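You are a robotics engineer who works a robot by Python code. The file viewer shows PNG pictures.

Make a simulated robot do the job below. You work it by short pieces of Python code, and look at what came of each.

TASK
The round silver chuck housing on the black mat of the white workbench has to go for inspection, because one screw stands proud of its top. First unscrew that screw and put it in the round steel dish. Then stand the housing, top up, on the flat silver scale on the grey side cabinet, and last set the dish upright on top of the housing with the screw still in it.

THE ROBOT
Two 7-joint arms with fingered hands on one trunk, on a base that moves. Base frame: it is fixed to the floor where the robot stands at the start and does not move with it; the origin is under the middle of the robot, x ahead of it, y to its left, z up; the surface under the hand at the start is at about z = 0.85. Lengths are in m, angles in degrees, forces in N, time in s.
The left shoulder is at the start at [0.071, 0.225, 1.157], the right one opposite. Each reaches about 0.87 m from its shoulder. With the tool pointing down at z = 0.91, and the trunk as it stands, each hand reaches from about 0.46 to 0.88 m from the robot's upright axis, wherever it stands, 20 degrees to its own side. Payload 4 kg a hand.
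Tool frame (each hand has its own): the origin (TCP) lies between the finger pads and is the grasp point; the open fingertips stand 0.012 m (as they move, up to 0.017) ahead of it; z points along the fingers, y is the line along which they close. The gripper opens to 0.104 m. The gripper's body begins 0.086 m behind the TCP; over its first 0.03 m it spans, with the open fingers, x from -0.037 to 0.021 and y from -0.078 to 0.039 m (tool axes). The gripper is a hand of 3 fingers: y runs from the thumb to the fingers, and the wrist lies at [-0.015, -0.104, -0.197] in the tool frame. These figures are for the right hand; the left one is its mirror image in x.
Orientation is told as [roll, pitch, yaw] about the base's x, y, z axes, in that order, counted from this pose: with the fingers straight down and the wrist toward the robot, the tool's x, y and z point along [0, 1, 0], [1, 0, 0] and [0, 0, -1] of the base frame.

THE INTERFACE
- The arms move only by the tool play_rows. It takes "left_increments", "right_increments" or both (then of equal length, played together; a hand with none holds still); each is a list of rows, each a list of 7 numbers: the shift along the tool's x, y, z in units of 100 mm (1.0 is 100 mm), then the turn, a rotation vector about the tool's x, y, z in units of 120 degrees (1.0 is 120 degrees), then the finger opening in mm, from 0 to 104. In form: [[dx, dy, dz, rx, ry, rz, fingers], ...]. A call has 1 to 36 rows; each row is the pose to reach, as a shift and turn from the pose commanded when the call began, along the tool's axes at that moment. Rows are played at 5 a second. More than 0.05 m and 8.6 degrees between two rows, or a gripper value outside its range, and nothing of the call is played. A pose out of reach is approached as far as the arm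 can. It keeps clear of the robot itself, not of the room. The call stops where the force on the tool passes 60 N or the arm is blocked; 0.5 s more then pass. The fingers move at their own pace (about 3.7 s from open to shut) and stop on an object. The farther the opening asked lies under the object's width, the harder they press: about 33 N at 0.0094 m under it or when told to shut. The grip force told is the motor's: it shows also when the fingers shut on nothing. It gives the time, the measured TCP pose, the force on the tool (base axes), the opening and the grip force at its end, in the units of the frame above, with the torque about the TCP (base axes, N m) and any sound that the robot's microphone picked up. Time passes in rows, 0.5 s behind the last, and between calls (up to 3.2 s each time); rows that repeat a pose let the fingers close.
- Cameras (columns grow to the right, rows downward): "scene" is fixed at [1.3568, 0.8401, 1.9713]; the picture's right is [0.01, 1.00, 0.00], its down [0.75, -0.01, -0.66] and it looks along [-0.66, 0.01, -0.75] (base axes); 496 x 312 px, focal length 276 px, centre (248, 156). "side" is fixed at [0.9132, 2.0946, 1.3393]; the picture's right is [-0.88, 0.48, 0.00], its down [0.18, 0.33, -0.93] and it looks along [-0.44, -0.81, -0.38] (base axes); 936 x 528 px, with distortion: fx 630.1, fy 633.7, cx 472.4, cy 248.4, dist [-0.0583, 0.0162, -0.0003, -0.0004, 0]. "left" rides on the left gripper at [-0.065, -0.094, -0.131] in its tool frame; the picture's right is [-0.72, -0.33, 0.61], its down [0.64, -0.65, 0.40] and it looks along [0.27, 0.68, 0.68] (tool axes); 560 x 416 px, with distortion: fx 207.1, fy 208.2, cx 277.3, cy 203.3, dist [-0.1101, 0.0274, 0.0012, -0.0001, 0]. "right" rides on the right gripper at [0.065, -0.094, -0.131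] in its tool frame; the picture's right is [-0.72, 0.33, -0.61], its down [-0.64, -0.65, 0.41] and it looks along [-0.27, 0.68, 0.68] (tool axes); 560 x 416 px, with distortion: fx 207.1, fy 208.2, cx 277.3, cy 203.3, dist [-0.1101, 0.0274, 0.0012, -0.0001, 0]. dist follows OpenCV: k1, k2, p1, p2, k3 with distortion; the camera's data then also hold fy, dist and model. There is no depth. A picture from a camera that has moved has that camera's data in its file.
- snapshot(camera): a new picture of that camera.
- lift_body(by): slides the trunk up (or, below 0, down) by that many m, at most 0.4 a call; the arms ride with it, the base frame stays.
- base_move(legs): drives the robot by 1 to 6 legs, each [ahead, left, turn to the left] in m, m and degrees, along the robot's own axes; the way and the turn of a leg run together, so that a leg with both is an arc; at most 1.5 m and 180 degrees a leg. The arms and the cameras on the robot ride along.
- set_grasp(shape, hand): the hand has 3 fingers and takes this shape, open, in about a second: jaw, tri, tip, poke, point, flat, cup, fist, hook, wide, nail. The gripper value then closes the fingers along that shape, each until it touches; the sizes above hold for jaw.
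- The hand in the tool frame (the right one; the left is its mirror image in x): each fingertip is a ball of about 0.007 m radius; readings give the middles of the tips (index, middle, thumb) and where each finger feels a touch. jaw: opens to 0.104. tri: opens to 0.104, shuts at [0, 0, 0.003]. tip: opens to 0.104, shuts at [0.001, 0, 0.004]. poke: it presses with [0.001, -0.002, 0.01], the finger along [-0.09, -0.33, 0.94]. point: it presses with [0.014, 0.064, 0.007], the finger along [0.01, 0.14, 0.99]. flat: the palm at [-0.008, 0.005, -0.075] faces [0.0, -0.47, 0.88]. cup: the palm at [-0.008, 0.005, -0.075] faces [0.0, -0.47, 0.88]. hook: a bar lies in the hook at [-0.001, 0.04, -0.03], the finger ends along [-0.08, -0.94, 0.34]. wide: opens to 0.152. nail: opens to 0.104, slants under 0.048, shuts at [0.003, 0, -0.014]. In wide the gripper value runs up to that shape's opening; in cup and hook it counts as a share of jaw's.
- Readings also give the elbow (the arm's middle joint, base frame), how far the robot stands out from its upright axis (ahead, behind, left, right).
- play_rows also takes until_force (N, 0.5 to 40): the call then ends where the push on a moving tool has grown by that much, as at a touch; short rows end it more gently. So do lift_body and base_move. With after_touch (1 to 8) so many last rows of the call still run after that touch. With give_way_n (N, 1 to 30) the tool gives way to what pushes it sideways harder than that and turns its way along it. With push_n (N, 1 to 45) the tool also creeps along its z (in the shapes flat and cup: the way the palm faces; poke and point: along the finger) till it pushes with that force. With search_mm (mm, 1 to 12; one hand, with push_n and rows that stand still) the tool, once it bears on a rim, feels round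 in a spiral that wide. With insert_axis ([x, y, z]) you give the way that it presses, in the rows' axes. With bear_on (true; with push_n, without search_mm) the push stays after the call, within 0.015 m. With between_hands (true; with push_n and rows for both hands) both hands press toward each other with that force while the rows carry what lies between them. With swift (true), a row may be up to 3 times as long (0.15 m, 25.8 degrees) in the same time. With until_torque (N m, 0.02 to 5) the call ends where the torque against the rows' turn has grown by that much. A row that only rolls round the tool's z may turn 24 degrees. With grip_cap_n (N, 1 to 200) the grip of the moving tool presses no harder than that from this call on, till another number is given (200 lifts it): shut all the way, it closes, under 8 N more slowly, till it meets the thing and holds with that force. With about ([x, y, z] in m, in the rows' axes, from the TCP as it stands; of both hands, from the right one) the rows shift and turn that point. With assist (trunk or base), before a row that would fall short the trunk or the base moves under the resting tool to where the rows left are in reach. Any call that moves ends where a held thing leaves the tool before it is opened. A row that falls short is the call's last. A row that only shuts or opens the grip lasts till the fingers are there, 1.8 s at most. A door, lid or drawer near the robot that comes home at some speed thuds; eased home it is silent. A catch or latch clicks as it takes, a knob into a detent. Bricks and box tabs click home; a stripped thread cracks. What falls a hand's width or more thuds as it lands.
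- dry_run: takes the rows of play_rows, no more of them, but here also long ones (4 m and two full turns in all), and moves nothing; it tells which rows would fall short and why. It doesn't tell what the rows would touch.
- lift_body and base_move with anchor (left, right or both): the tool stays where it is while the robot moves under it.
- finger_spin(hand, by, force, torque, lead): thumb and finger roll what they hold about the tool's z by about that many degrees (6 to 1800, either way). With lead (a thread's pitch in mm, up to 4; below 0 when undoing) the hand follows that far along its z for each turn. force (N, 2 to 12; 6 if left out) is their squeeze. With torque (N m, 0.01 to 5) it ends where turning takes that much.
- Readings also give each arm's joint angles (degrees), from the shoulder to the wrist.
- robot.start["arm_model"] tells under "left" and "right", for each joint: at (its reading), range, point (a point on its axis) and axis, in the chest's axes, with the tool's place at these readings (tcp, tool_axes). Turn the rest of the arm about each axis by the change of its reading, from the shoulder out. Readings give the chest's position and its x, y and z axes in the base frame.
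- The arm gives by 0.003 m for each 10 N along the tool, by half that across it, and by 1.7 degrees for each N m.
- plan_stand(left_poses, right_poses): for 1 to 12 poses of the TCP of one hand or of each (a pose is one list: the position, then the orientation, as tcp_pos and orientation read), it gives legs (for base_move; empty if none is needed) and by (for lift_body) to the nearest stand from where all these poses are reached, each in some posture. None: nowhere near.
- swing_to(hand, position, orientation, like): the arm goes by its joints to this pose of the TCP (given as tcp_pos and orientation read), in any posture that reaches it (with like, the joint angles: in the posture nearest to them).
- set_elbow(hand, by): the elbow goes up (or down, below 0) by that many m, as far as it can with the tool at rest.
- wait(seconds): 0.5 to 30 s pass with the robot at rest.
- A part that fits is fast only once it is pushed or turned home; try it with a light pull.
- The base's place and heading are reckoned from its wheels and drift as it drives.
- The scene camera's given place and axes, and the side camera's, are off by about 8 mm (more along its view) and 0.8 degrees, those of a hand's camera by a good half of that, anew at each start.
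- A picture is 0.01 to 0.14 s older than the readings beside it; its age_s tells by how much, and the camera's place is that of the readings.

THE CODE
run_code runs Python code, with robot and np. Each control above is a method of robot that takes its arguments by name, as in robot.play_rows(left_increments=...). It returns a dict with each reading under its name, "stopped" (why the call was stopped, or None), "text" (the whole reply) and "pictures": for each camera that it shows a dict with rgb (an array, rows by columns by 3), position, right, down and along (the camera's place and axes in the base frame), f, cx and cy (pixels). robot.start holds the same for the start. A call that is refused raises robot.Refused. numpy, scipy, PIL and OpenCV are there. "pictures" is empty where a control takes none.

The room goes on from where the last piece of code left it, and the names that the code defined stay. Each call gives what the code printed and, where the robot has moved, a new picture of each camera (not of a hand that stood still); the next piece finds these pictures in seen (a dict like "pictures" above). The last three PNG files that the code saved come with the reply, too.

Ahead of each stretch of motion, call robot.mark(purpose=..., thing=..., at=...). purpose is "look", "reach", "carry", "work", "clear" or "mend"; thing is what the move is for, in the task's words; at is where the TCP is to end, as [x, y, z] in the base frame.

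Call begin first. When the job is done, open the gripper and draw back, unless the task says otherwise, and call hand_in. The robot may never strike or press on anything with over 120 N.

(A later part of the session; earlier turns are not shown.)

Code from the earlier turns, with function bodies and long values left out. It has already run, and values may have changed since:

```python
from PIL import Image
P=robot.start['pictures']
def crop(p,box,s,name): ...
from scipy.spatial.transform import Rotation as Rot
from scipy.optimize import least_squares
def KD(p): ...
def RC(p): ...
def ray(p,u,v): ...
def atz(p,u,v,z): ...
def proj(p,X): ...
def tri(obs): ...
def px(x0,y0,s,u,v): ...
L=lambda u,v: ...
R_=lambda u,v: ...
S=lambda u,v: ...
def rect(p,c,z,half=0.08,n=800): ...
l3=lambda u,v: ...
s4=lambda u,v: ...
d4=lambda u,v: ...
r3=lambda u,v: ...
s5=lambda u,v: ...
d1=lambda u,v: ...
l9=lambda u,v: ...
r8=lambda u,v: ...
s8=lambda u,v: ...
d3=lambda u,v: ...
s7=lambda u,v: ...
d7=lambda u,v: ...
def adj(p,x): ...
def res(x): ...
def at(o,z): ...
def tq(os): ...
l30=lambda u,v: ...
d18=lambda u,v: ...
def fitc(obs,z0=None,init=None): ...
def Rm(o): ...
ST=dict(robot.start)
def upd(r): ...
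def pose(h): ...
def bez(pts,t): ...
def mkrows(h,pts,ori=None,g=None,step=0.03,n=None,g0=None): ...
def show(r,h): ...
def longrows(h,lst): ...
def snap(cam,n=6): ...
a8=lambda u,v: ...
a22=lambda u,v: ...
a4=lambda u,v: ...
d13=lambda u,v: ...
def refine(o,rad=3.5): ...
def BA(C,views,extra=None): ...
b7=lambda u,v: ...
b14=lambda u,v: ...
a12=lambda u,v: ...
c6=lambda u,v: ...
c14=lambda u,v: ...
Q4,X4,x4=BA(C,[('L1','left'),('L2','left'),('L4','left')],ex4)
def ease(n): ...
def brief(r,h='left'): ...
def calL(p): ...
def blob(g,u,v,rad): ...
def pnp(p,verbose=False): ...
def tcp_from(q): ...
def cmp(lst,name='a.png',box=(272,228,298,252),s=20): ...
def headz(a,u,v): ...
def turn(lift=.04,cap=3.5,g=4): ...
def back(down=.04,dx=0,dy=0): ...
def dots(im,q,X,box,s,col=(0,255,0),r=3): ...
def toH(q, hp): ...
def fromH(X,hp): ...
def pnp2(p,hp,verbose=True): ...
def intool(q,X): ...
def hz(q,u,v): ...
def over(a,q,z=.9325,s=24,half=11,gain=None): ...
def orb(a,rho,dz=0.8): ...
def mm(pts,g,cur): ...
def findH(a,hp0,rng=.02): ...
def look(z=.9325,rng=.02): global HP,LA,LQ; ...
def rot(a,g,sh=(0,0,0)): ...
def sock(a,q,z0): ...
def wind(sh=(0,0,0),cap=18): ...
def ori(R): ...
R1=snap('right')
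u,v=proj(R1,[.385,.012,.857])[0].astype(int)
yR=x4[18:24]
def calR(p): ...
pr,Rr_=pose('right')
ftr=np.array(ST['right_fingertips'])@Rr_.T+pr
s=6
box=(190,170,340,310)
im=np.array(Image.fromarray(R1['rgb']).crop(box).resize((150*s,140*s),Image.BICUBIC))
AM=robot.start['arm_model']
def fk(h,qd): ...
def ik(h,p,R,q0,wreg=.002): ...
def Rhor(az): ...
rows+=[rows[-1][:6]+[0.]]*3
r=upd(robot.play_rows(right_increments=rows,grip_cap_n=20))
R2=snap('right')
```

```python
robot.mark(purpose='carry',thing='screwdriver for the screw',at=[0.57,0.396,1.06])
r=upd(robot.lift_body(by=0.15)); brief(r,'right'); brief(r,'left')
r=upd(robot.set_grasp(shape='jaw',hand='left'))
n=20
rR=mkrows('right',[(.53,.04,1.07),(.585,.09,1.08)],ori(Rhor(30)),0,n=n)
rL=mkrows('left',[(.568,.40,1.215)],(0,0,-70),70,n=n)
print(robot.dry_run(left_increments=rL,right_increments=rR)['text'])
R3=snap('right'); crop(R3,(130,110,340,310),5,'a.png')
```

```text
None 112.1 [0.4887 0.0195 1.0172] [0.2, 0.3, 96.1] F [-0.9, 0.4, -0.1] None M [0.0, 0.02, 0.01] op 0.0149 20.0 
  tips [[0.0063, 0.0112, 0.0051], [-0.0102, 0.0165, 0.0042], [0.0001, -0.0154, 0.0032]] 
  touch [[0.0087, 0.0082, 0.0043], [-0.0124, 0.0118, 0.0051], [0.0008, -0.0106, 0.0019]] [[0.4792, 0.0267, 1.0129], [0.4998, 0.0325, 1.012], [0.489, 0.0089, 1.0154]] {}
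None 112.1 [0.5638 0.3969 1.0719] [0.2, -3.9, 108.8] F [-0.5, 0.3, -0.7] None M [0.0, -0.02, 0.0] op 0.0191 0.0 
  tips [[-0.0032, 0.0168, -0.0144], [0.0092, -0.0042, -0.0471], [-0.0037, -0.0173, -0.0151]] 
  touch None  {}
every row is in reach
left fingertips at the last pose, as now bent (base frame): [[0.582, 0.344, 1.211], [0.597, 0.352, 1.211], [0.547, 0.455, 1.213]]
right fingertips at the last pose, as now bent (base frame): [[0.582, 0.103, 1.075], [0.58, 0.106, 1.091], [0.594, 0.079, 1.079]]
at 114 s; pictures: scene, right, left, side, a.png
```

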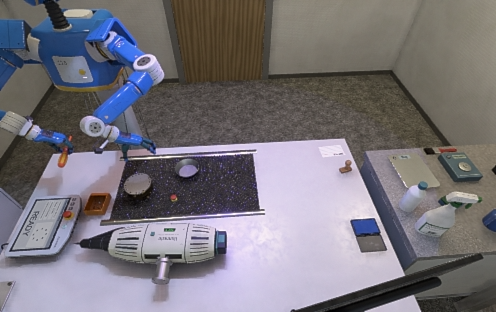

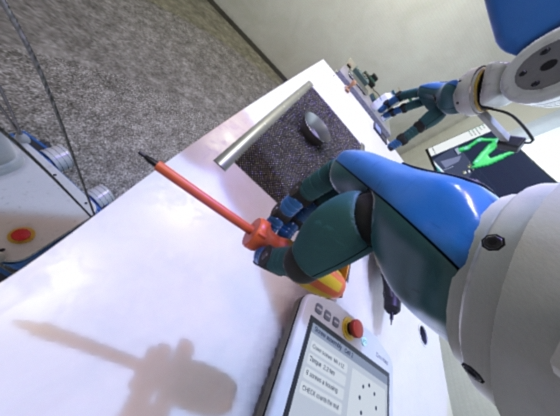

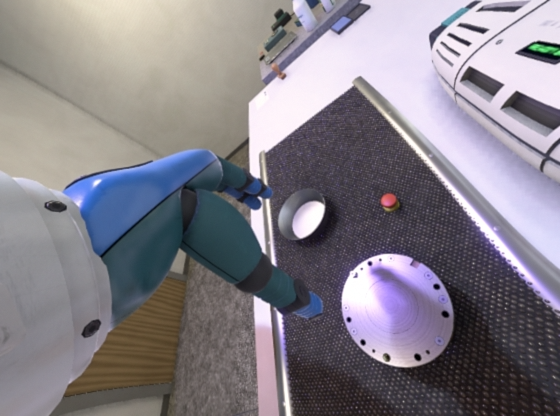

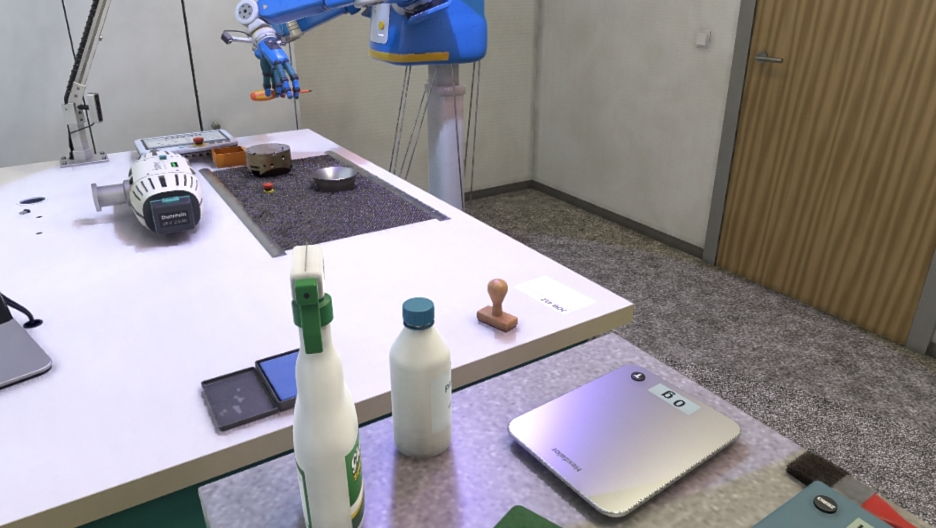

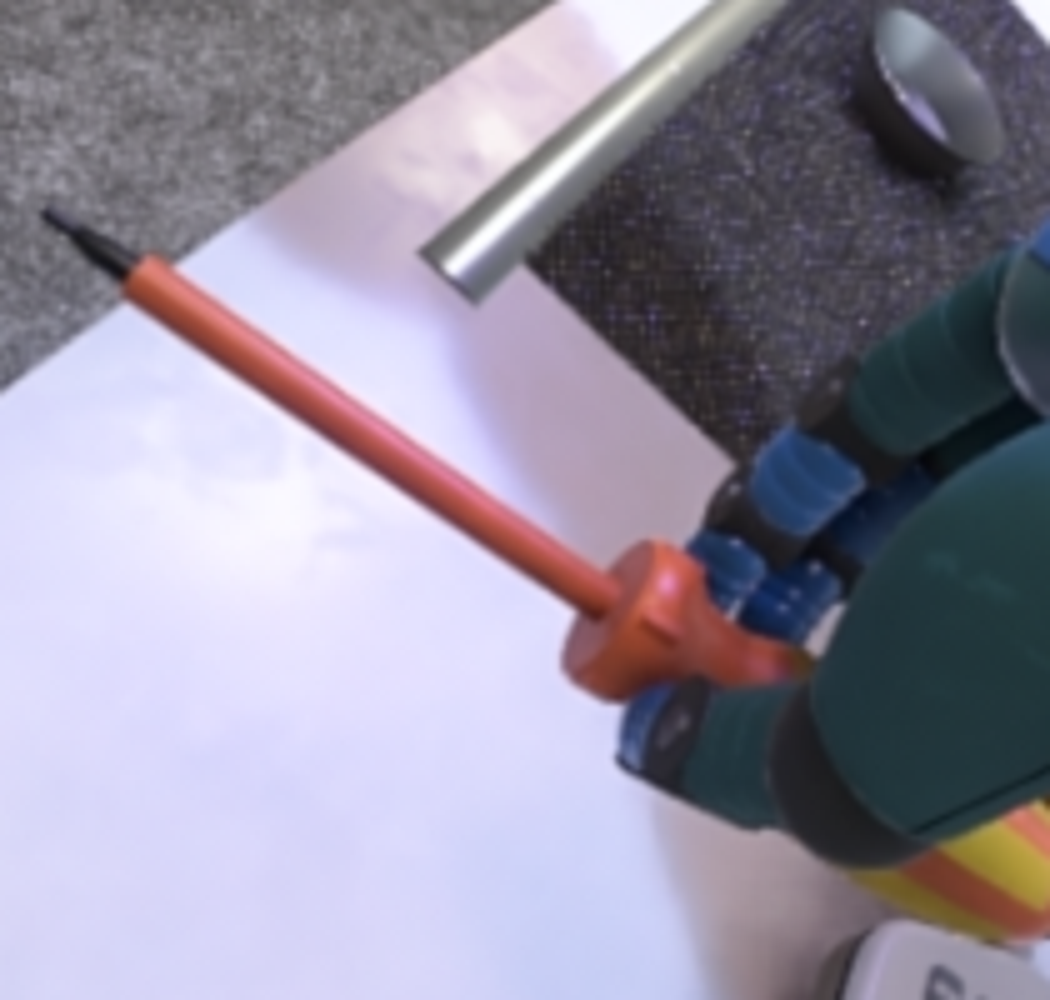

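```python
r=upd(robot.play_rows(left_increments=rL,right_increments=rR,swift=True)); brief(r,'right'); brief(r,'left'); print(r['left_joint angles'],r['right_joint angles'],r['right_elbow'],r['chest position'])
R4=snap('right'); crop(R4,(110,110,370,320),4,'a.png')
```

```text
stopped in row 12 (right hand): the held thing left the tool; the commanded pose is now the measured one 118.5 [0.5443 0.0558 1.067 ] [-53.7, -4.9, 110.7] F [-0.4, 0.4, 0.2] None M [-0.02, 0.0, 0.0] op 0.0 0.4 
  tips [[0.0057, 0.0064, 0.0032], [-0.0109, 0.0078, 0.0042], [-0.0004, -0.0083, 0.0029]] 
  touch None  {'heard': 'thud'}
stopped in row 12 (right hand): the held thing left the tool; the commanded pose is now the measured one 118.5 [0.5667 0.4014 1.157 ] [2.1, -1.4, 2.1] F [0.5, -0.9, -0.2] None M [-0.03, 0.01, 0.01] op 0.0693 0.0 
  tips [[-0.0055, 0.0422, 0.0047], [0.0106, 0.0417, 0.0029], [0.0009, -0.0432, 0.0031]] 
  touch None  {'heard': 'thud'}
[76.8, 99.6, -80.2, 112.0, 75.7, -48.7, 41.4] [43.7, 42.7, -53.8, 114.4, 54.7, -33.3, -55.5] [0.3012, -0.3936, 1.1567] [0.003, -0.0001, 1.3104]
at 119 s; pictures: scene, right, left, side, a.png
```

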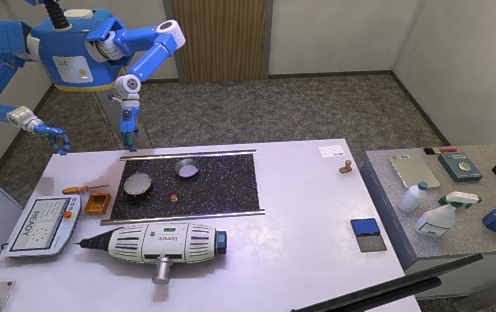

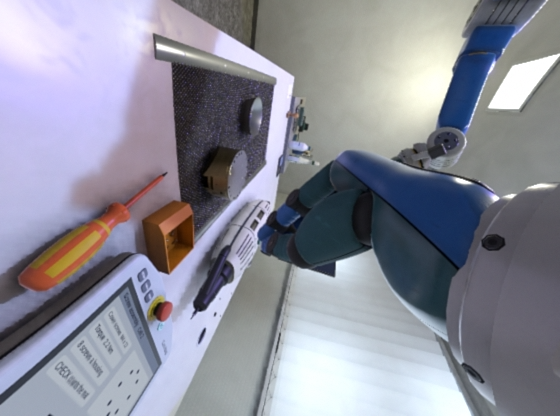

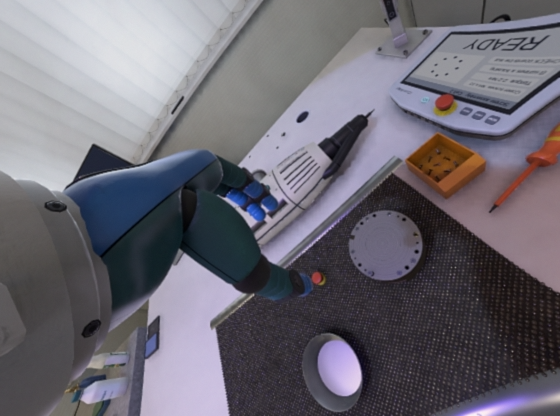

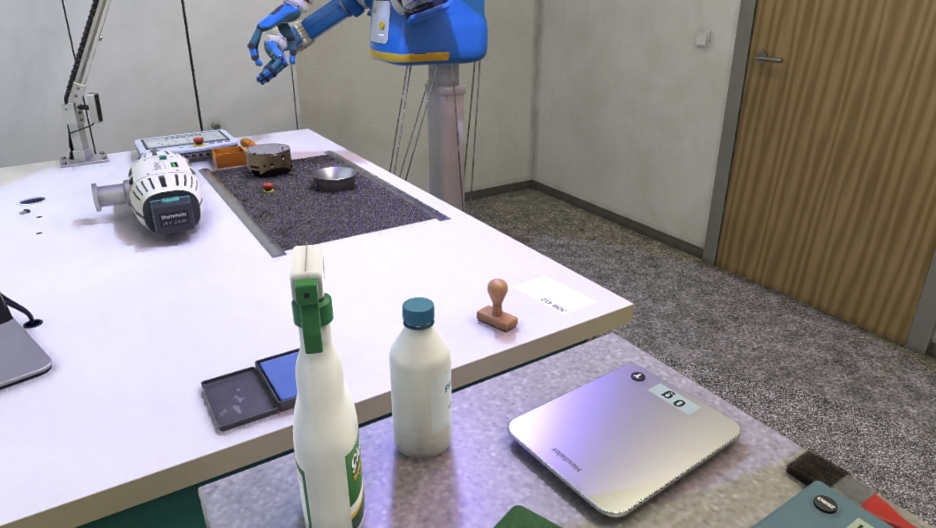

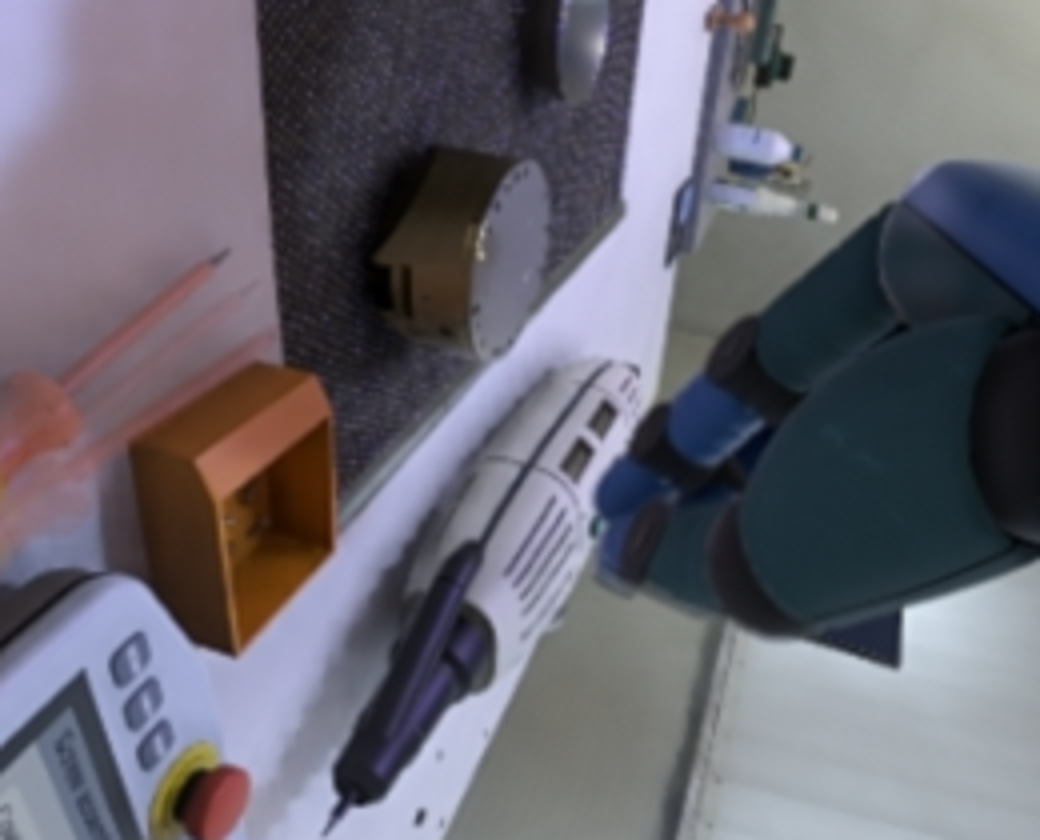

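```python
R5=snap('right'); L5=snap('left'); S5=snap('scene')
Image.fromarray(np.hstack([rect(calR(R5),(.6,.1),.864,half=.15,n=600),rect(calL(L5),(.6,.1),.864,half=.15,n=600),rect(dict(Q4['scene'],rgb=S5['rgb']),(.6,.1),.864,half=.15,n=600)])).save('a.png')
Image.fromarray(np.hstack([np.array(Image.fromarray(a['rgb']).crop((0,145,130,265)).resize((780,720),Image.BICUBIC)) for a in(P['scene'],S5)])).save('b.png')
crop(R5,(0,150,220,416),4,'c.png')
```

```text
at 119 s; pictures: a.png, b.png, c.png
```

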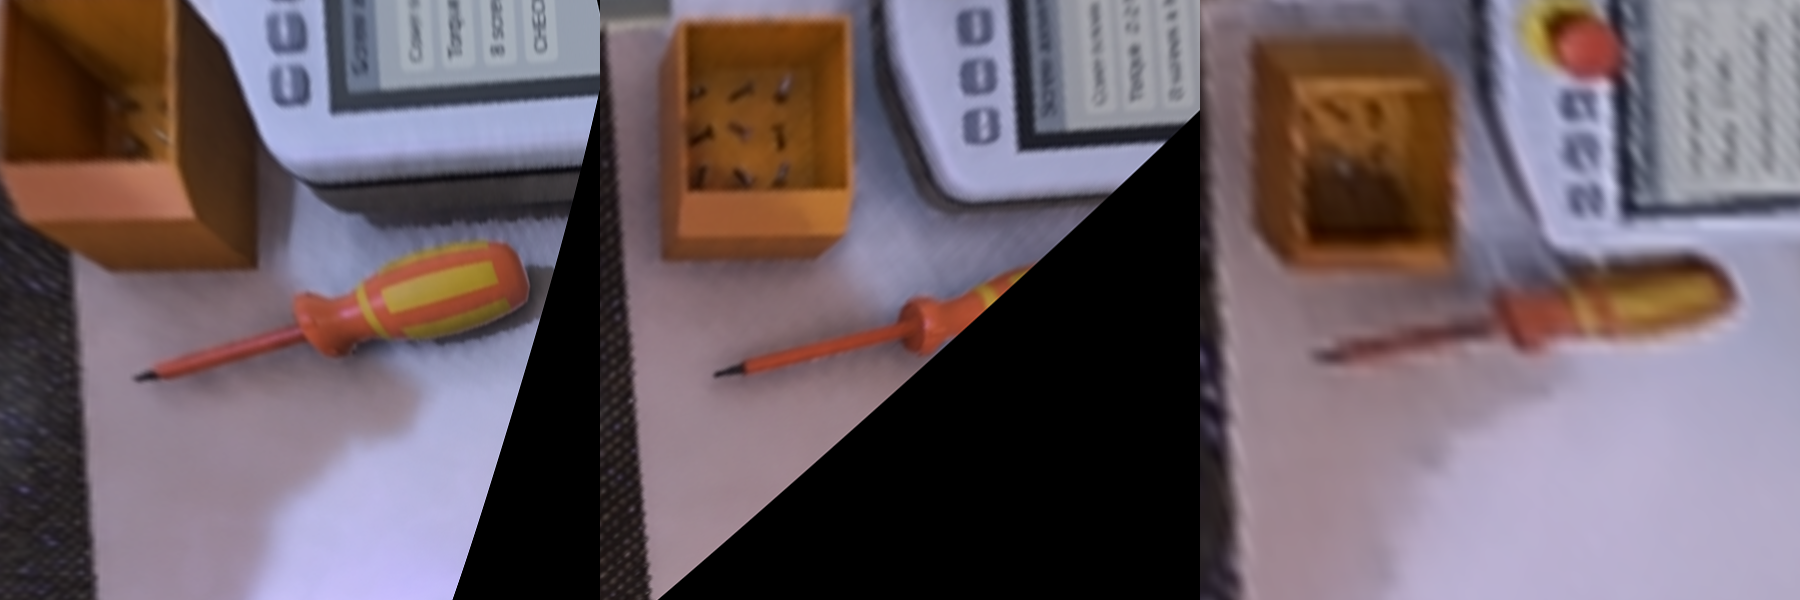

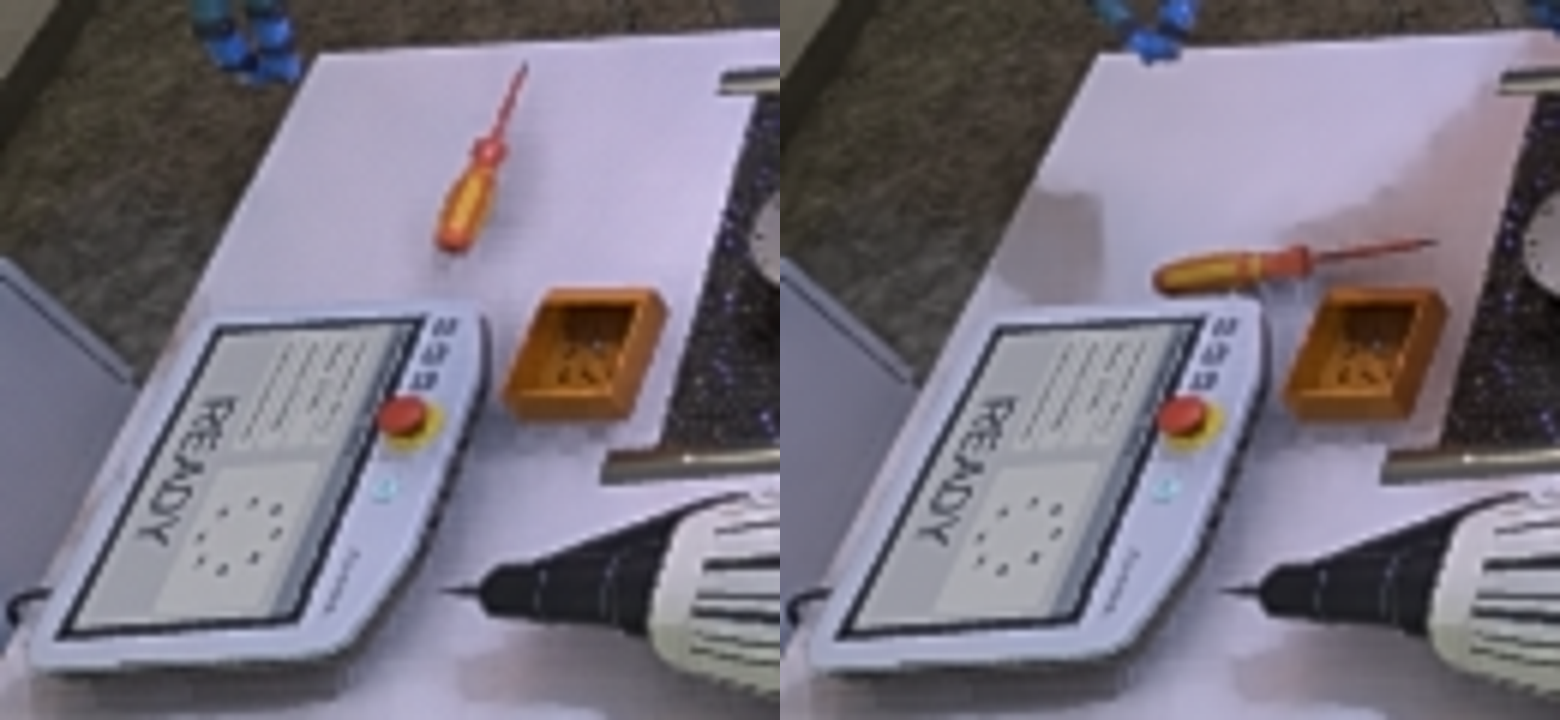

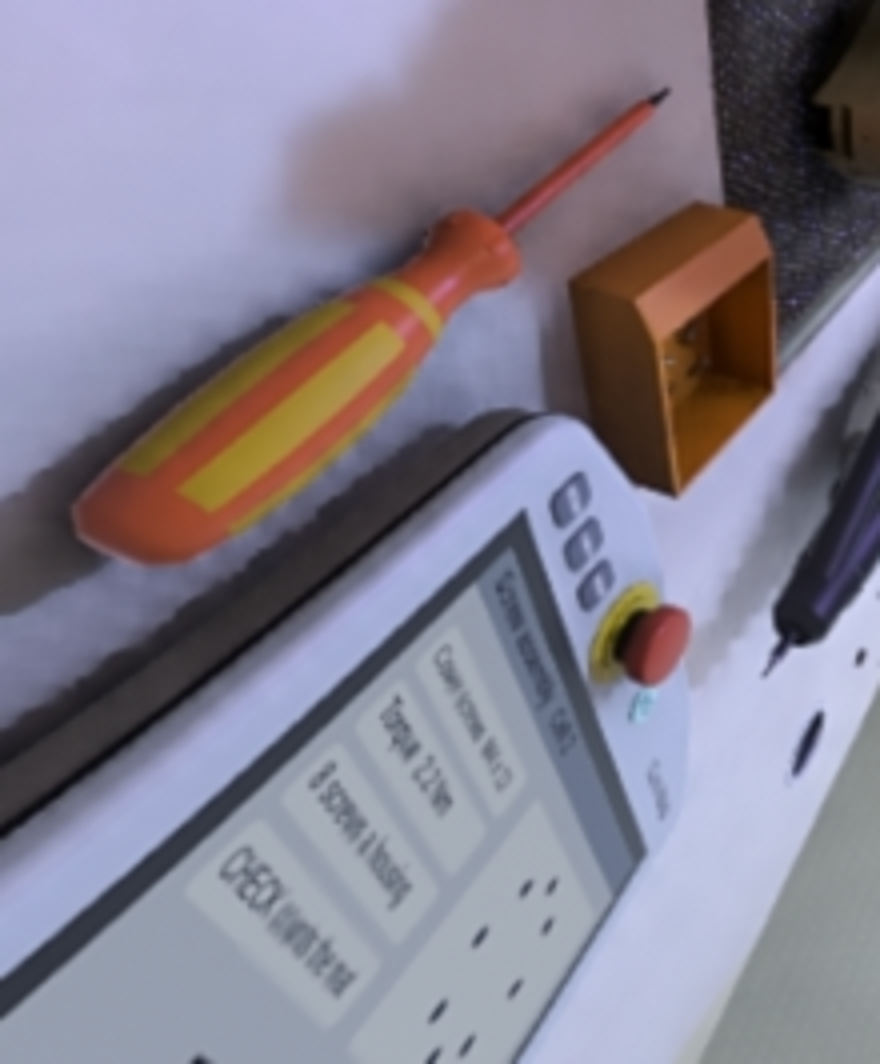

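```python
GAM=25
def Robl(dv,gam=GAM):  # driver lying along horizontal direction dv
    dv=np.array([dv[0],dv[1],0.]); dv/=np.linalg.norm(dv); g=np.radians(gam); Z=np.array([0,0,1.])
    z=dv*np.cos(g)-Z*np.sin(g); xx=dv*np.sin(g)+Z*np.cos(g); return np.c_[xx,np.cross(z,xx),z]
def Rup(yaw,gam=GAM): return Rm([0,0,yaw])@Rot.from_rotvec([0,-np.radians(gam),0]).as_matrix()
print(Rup(0)@[np.sin(np.radians(GAM)),0,np.cos(np.radians(GAM))])
q0=np.array(ST['right_joint angles'])
for name,p,R,b in[('pick',(.54,.04,.866),Robl((-.1,1)),(0,0,.15)),('pick2',(.54,.04,.866),Robl((.4,1)),(0,0,.15)),('back',(.53,.026,.866),Robl((-1,-.11)),(0,0.2,.15)),('back',(.53,.026,.866),Robl((-1,-.11)),(0,0.4,.15)),('back',(.53,.026,.866),Robl((-1,-.11)),(0,0.3,0)),('back',(.53,.026,.866),Robl((-1,.2)),(0,0.3,0.0))]:
    q,e,mg=ik('right',np.array(p)-b-[0,0,1.157],R,q0); print(name,b,q.round(),round(e,3),round(mg))
for bx,by,h in[(-.02,.3,.15),(0.02,.4,.15),(0.02,.4,.25),(0.02,.5,.2),(0.07,.4,.2)]:
    out=[]
    for rng_ in(range(20,200,20),range(0,-140,-20)):
        q=np.array([40,50,-30,100,60,-70,20.])
        for yaw in rng_:
            q,e,mg=ik('right',np.array([.569-bx,.396-by,1.093-1.157-h]),Rup(yaw),q); out.append((yaw,round(mg) if e<.01 else -1))
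    print(bx,by,h,sorted(out))
```

```text
[ 0.  0. -1.]
pick (0, 0, 0.15) [ 16.  19. -35.  77.  89. -25.   4.] 0.0 42
pick2 (0, 0, 0.15) [ 25.  30. -67.  90. 136.  32. -16.] 0.0 28
back (0, 0.2, 0.15) [  61.   18.  -85.   11.  136. -105.  -73.] 0.747 9
back (0, 0.4, 0.15) [  59.   32.  -86.   11.  127. -109.  -90.] 1.016 6
back (0, 0.3, 0) [  74.   35. -115.   26.  164. -115.  -73.] 0.459 0
back (0, 0.3, 0.0) [  67.   37. -100.   19.  164. -115.  -62.] 0.266 0
-0.02 0.3 0.15 [(-120, -1), (-100, -1), (-80, -1), (-60, -1), (-40, 8), (-20, 22), (0, 31), (20, 38), (40, 45), (60, 48), (80, 49), (100, 55), (120, 50), (140, 38), (160, 23), (180, -1)]
0.02 0.4 0.15 [(-120, -1), (-100, 0), (-80, 5), (-60, 13), (-40, 21), (-20, 27), (0, 32), (20, 35), (40, 29), (60, 28), (80, 30), (100, 37), (120, 47), (140, 38), (160, 26), (180, 14)]
0.02 0.4 0.25 [(-120, -1), (-100, -1), (-80, 7), (-60, 15), (-40, 22), (-20, 27), (0, 24), (20, 26), (40, 35), (60, 33), (80, 36), (100, 42), (120, 52), (140, 42), (160, 29), (180, 17)]
0.02 0.5 0.2 [(-120, 5), (-100, 9), (-80, 14), (-60, 20), (-40, 25), (-20, 28), (0, 30), (20, 26), (40, 23), (60, 23), (80, 28), (100, 36), (120, 46), (140, 36), (160, 24), (180, 14)]
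0.07 0.4 0.2 [(-120, 8), (-100, 8), (-80, 12), (-60, 18), (-40, 24), (-20, 28), (0, 29), (20, 27), (40, 22), (60, 20), (80, 22), (100, 28), (120, 37), (140, 44), (160, 33), (180, 22)]
at 119 s; pictures: none, as the robot has not moved
```

```python
robot.mark(purpose='mend',thing='screwdriver that fell on the workbench',at=[0.592,0.078,0.8675])
r=upd(robot.play_rows(right_increments=mkrows('right',[(.575,.075,1.03),(.585,.077,.918)],(0,-8,14),38))); brief(r,'right'); print(r['right_joint angles'])
R6=snap('right')
Image.fromarray(np.hstack([rect(calR(R6),(.6,.08),.864,half=.12,n=720),rect(calR(R6),(.6,.08),.893,half=.12,n=720)])).save('a.png')
```

```text
None 123.4 [0.5838 0.0786 0.9184] [-0.1, -8.3, 14.1] F [-0.5, -0.1, -0.4] None M [-0.03, 0.01, 0.0] op 0.0381 0.1 
  tips [[0.0059, 0.0262, 0.0039], [-0.0112, 0.0267, 0.004], [-0.0005, -0.0269, 0.0029]] 
  touch None  {}
[35.2, 9.5, -48.1, 88.0, 0.6, -69.2, 47.7]
at 123 s; pictures: scene, right, side, a.png
```

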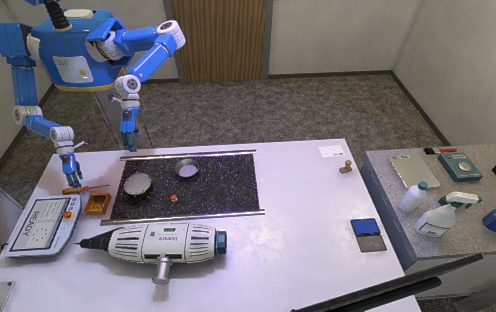

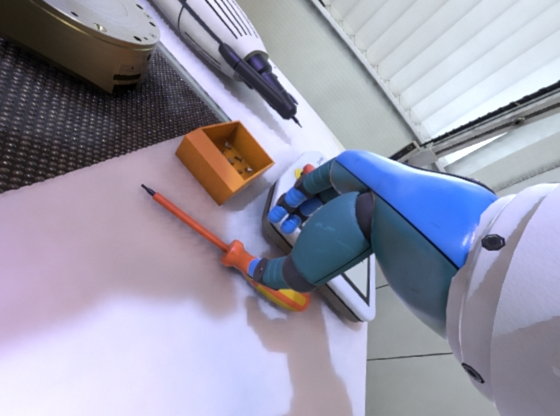

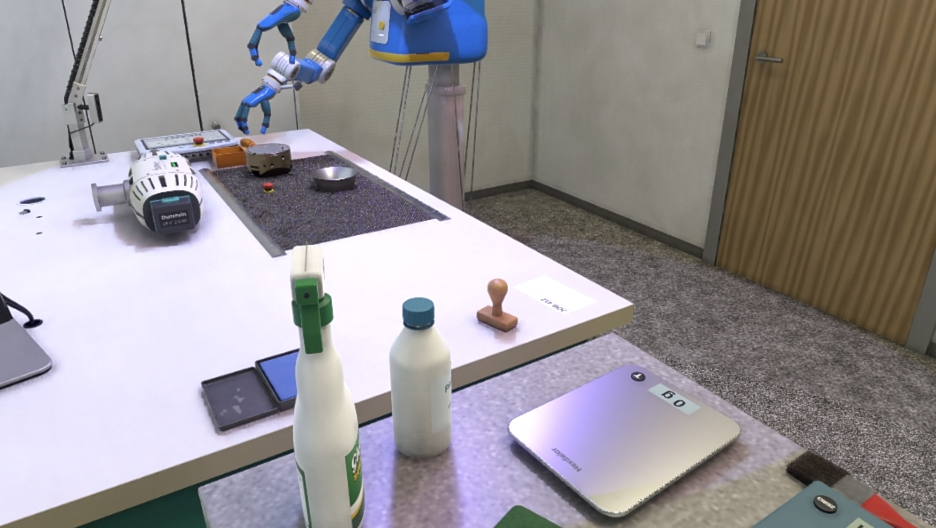

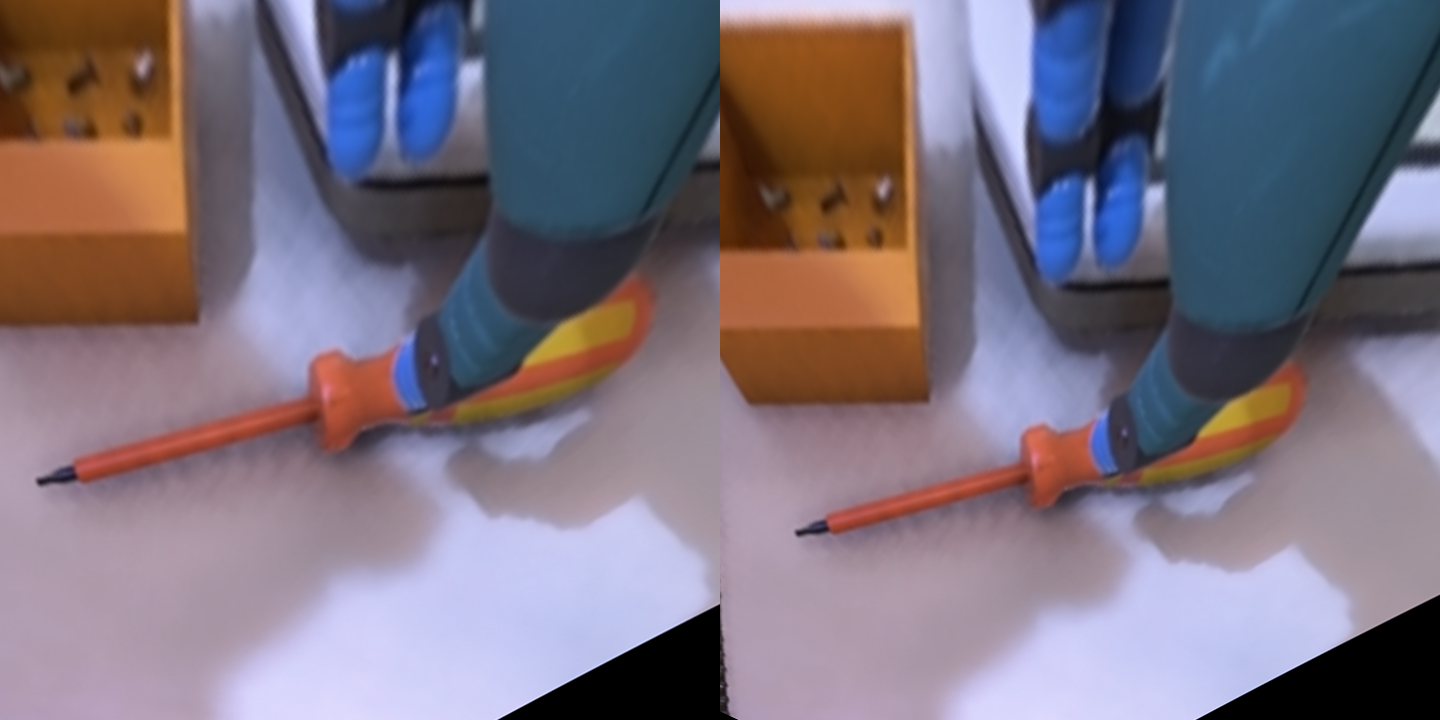

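```python
rows=mkrows('right',[(.5875,.0773,.90),(.5888,.0773,.8675)],(0,-8,15.5),34,n=6)
rows+=[rows[-1][:6]+[8.]]*2
r=upd(robot.play_rows(right_increments=rows,grip_cap_n=7)); brief(r,'right')
if r['stopped'] is None and r['right_touch'] and r['right_touch'][2]:
    p,_=pose('right')
    r=upd(robot.play_rows(right_increments=mkrows('right',[(.52,.085,p[2]+.0005)],(0,-8,0),8,n=8))); brief(r,'right')
R7=snap('right'); L7=snap('left')
Image.fromarray(np.hstack([rect(calR(R7),(.52,.09),.864,half=.12,n=720),rect(calL(L7),(.52,.09),.864,half=.12,n=720)])).save('a.png')
```

```text
None 126.3 [0.5886 0.077  0.8664] [0.3, -7.5, 15.3] F [0.8, -0.4, -1.0] [-0.34, -0.1, -0.15] M [-0.02, 0.0, 0.0] op 0.0152 5.5 
  tips [[0.0058, 0.0127, 0.0043], [-0.0106, 0.015, 0.0032], [0.0003, -0.0167, 0.0031]] 
  touch [[0.0099, 0.011, 0.0041], [-0.0125, 0.0098, 0.0035], [0.0006, -0.0126, 0.0031]] [[0.597, 0.0896, 0.8638], [0.6017, 0.0676, 0.8641], [0.5768, 0.0744, 0.8617]] {}
None 128.4 [0.5214 0.0845 0.8671] [-0.1, -8.2, 0.0] F [-0.1, -0.2, -0.6] None M [0.02, 0.03, 0.02] op 0.0145 6.8 
  tips [[0.0058, 0.0127, 0.0043], [-0.0106, 0.015, 0.0032], [0.0003, -0.0167, 0.0031]] 
  touch [[0.0103, 0.0103, 0.0034], [-0.0128, 0.011, 0.004], [0.0009, -0.0118, 0.0034]] [[0.5321, 0.0948, 0.8652], [0.5329, 0.0717, 0.8647], [0.5102, 0.0854, 0.8621]] {}
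at 128 s; pictures: scene, right, side, a.png
```

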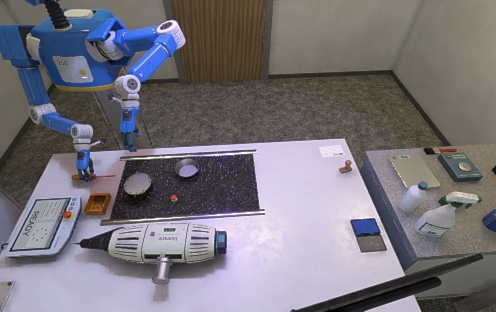

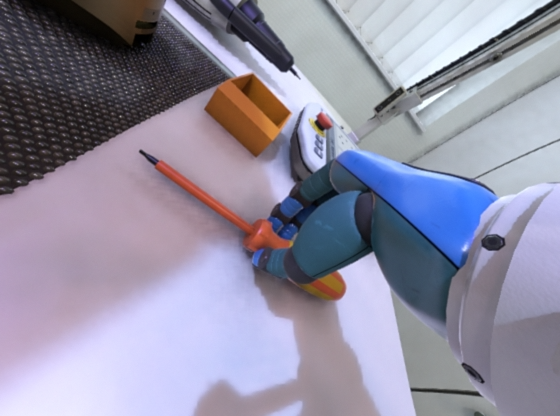

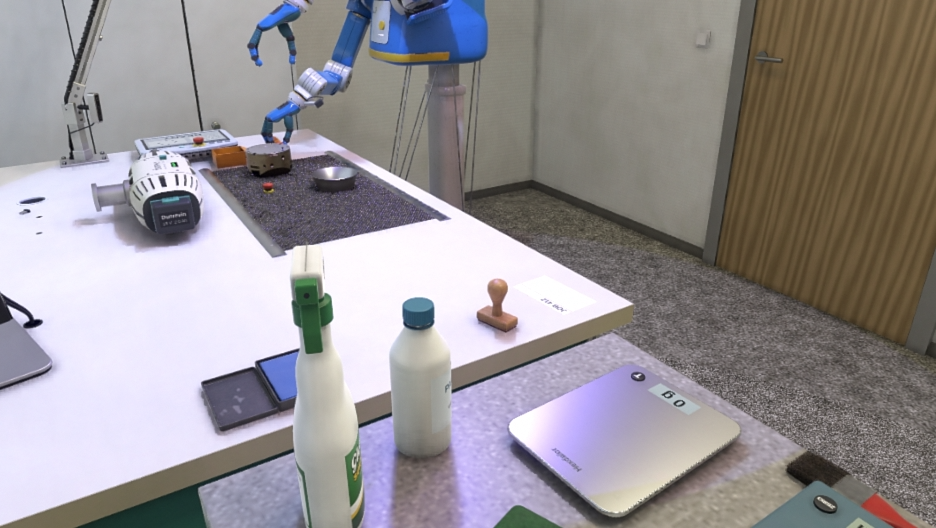

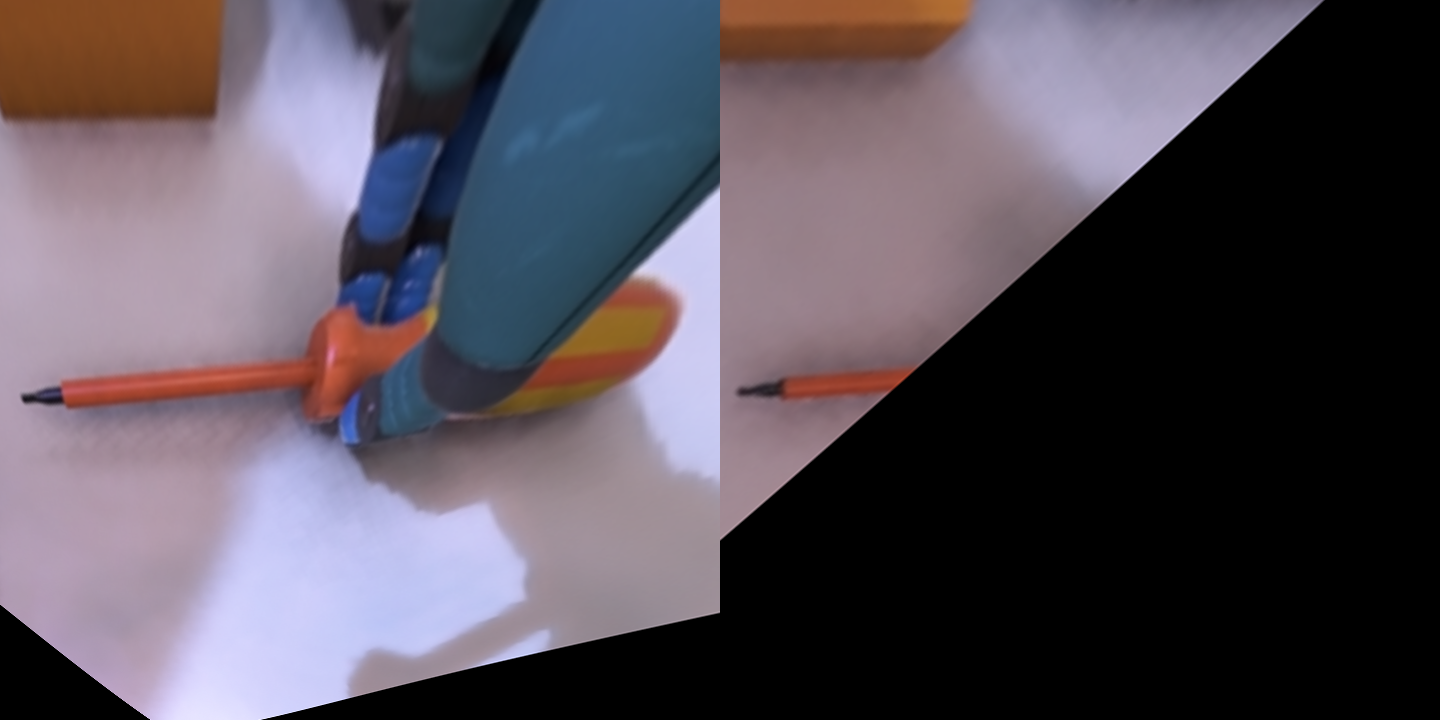

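```python
dv=np.array([-.087,.996]); RG=Robl(dv); PC=np.array([-.0018,0,.0035])
pg=np.array([.523,.040,.8662])-RG@PC
robot.mark(purpose='reach',thing='screwdriver for the screw',at=[float(v) for v in pg])
p,_=pose('right')
rows=[[0,0,0,0,0,0,30.]]+mkrows('right',[p+[0,-.003,.03],pg+[0,0,.035],pg+[0,0,.014]],ori(RG),56)
print(robot.dry_run(right_increments=rows)['text'])
r=upd(robot.play_rows(right_increments=rows)); brief(r,'right'); print(r['right_joint angles'],r['right_elbow'])
R7=snap('right'); L7=snap('left')
Image.fromarray(np.hstack([rect(calR(R7),(.52,.09),.864,half=.12,n=720),rect(calL(L7),(.52,.09),.864,half=.12,n=720)])).save('a.png')
crop(snap('side'),(240,80,380,170),7,'b.png'); crop(snap('scene'),(0,120,130,220),7,'c.png')
```

```text
every row is in reach
right fingertips at the last pose, as now bent (base frame): [[0.534, 0.045, 0.887], [0.538, 0.038, 0.871], [0.505, 0.039, 0.881]]
None 132.7 [0.5224 0.0369 0.8841] [65.2, 0.1, 4.9] F [-0.1, -0.4, -1.3] None M [0.01, 0.0, -0.02] op 0.0551 0.1 
  tips [[0.0062, 0.0344, 0.0042], [-0.0112, 0.0358, 0.0043], [-0.0003, -0.0361, 0.0024]] 
  touch None  {}
[31.7, 38.2, -68.3, 86.6, 65.1, 2.8, 56.6] [0.2547, -0.387, 1.0968]
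at 133 s; pictures: scene, right, side, a.png, b.png, c.png
```

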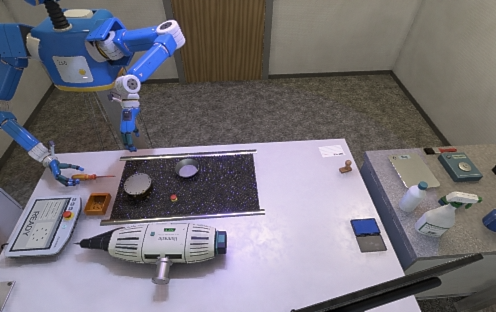

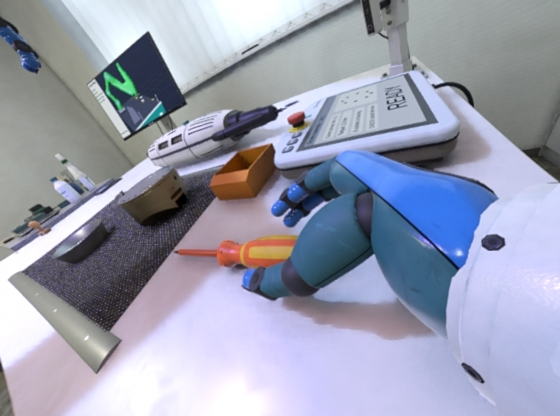

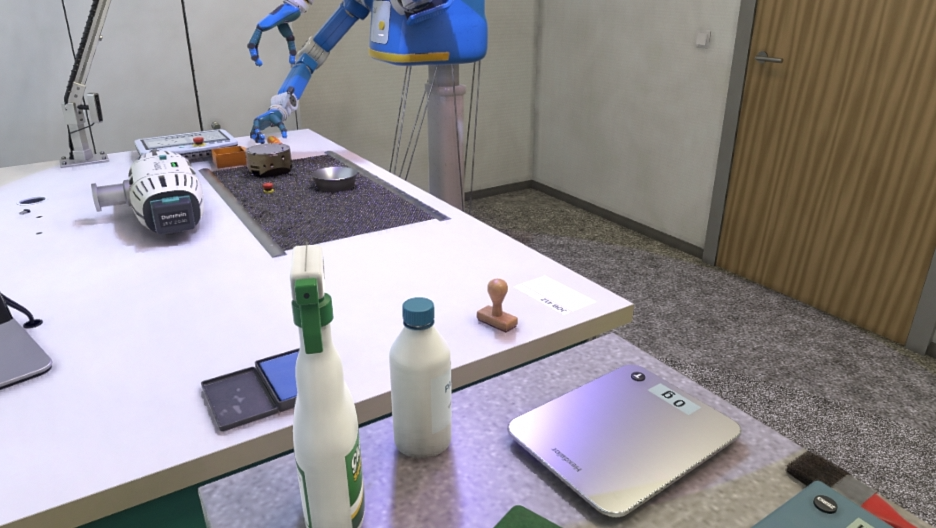

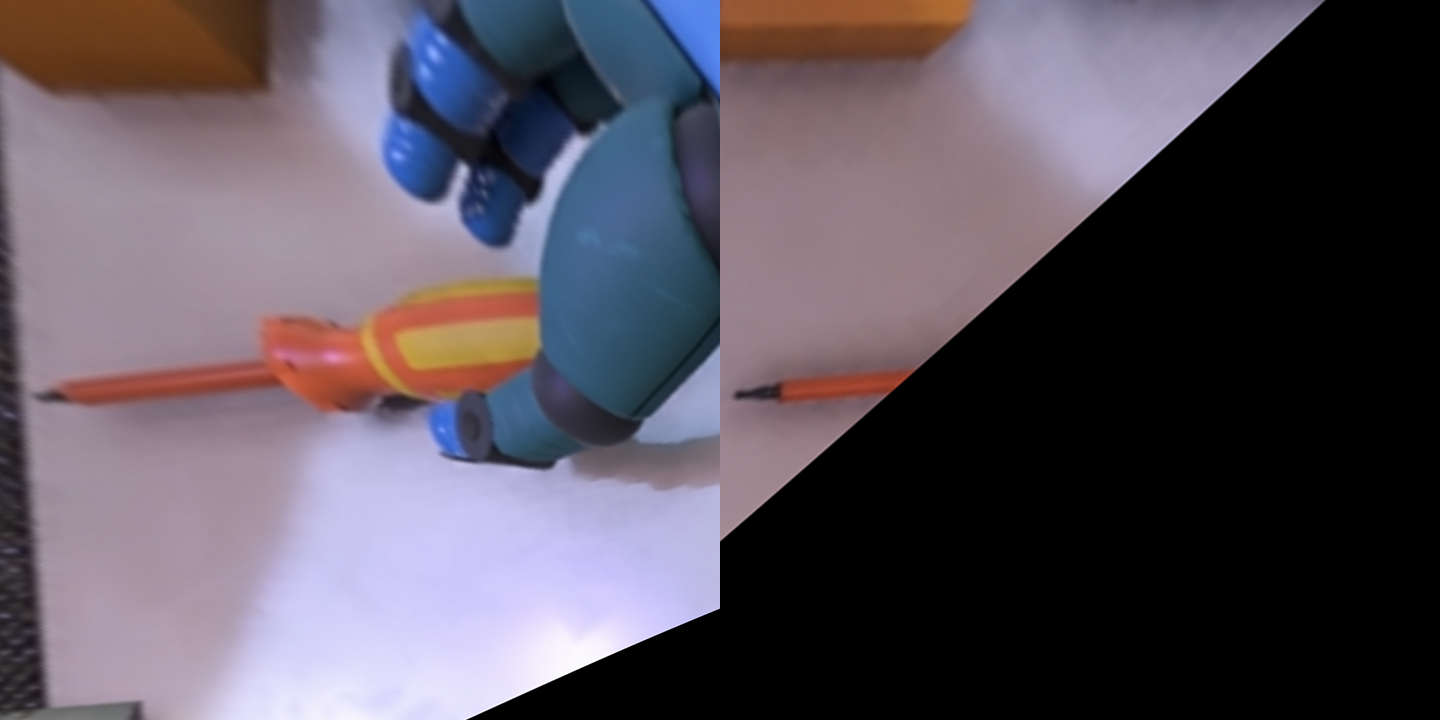

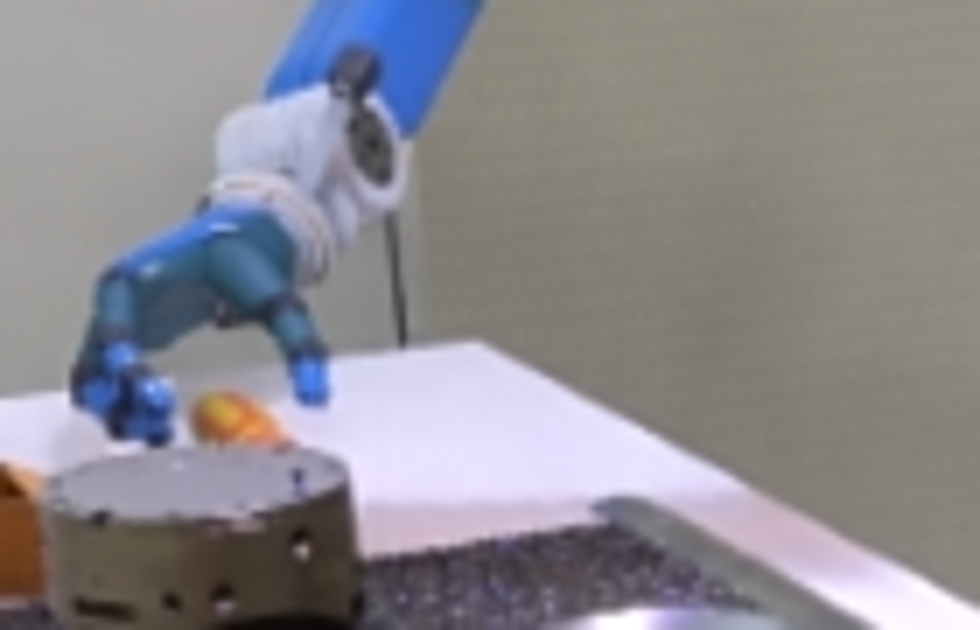

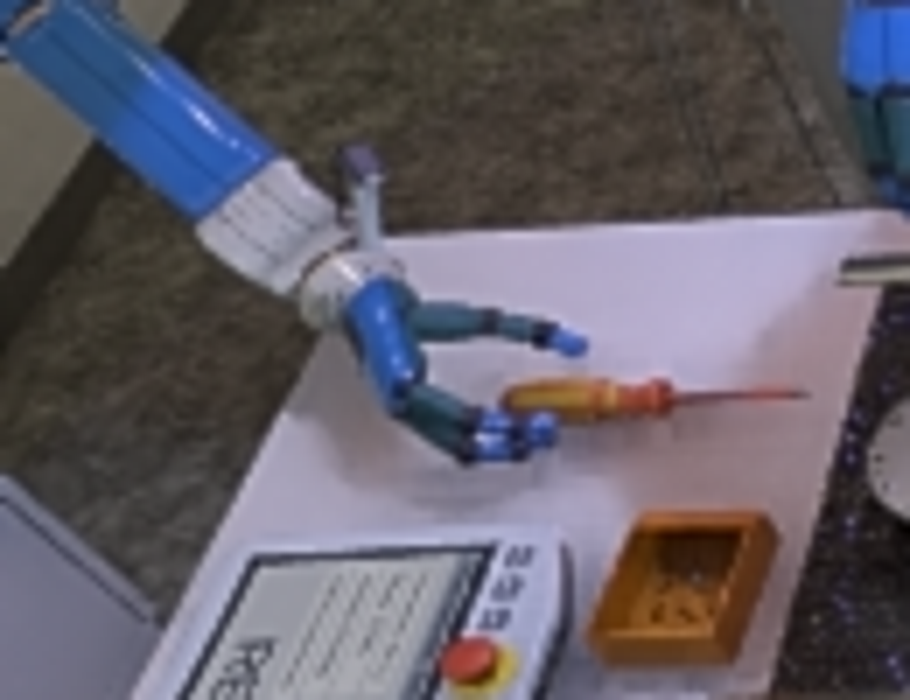

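```python
rows=mkrows('right',[pg+[0,0,-.0007]],None,44,n=4,g0=54)
r=upd(robot.play_rows(right_increments=rows,until_force=3)); brief(r,'right')
r=upd(robot.play_rows(right_increments=[[0,0,0,0,0,0,18]]*3,grip_cap_n=12)); brief(r,'right')
R8=snap('right'); crop(R8,(150,180,340,300),6,'a.png'); crop(snap('side'),(240,80,380,170),7,'b.png')
```

```text
None 134.0 [0.5237 0.0385 0.8683] [65.2, -0.1, 4.8] F [0.9, 0.6, 3.3] None M [0.03, -0.07, -0.04] op 0.0441 0.0 
  tips [[0.0065, 0.0297, 0.004], [-0.0096, 0.0305, 0.0045], [0.0005, -0.0303, 0.0037]] 
  touch [None, [-0.015, 0.0278, 0.0111], None] [None, [0.5511, 0.0446, 0.8501], None] {}
None 135.3 [0.5237 0.0387 0.8683] [65.2, 0.0, 4.8] F [1.0, 0.2, 2.2] [0.21, 0.17, 3.32] M [0.03, 0.01, 0.03] op 0.0288 11.1 
  tips [[0.0055, 0.0194, 0.0036], [-0.0111, 0.0209, 0.003], [0.0007, -0.0207, 0.0021]] 
  touch [[0.0047, 0.0173, 0.004], [-0.0107, 0.0168, 0.0046], [-0.0019, -0.0162, 0.0025]] [[0.5405, 0.0457, 0.8709], [0.5405, 0.0398, 0.8567], [0.5074, 0.0388, 0.8655]] {}
at 135 s; pictures: scene, right, side, a.png, b.png
```

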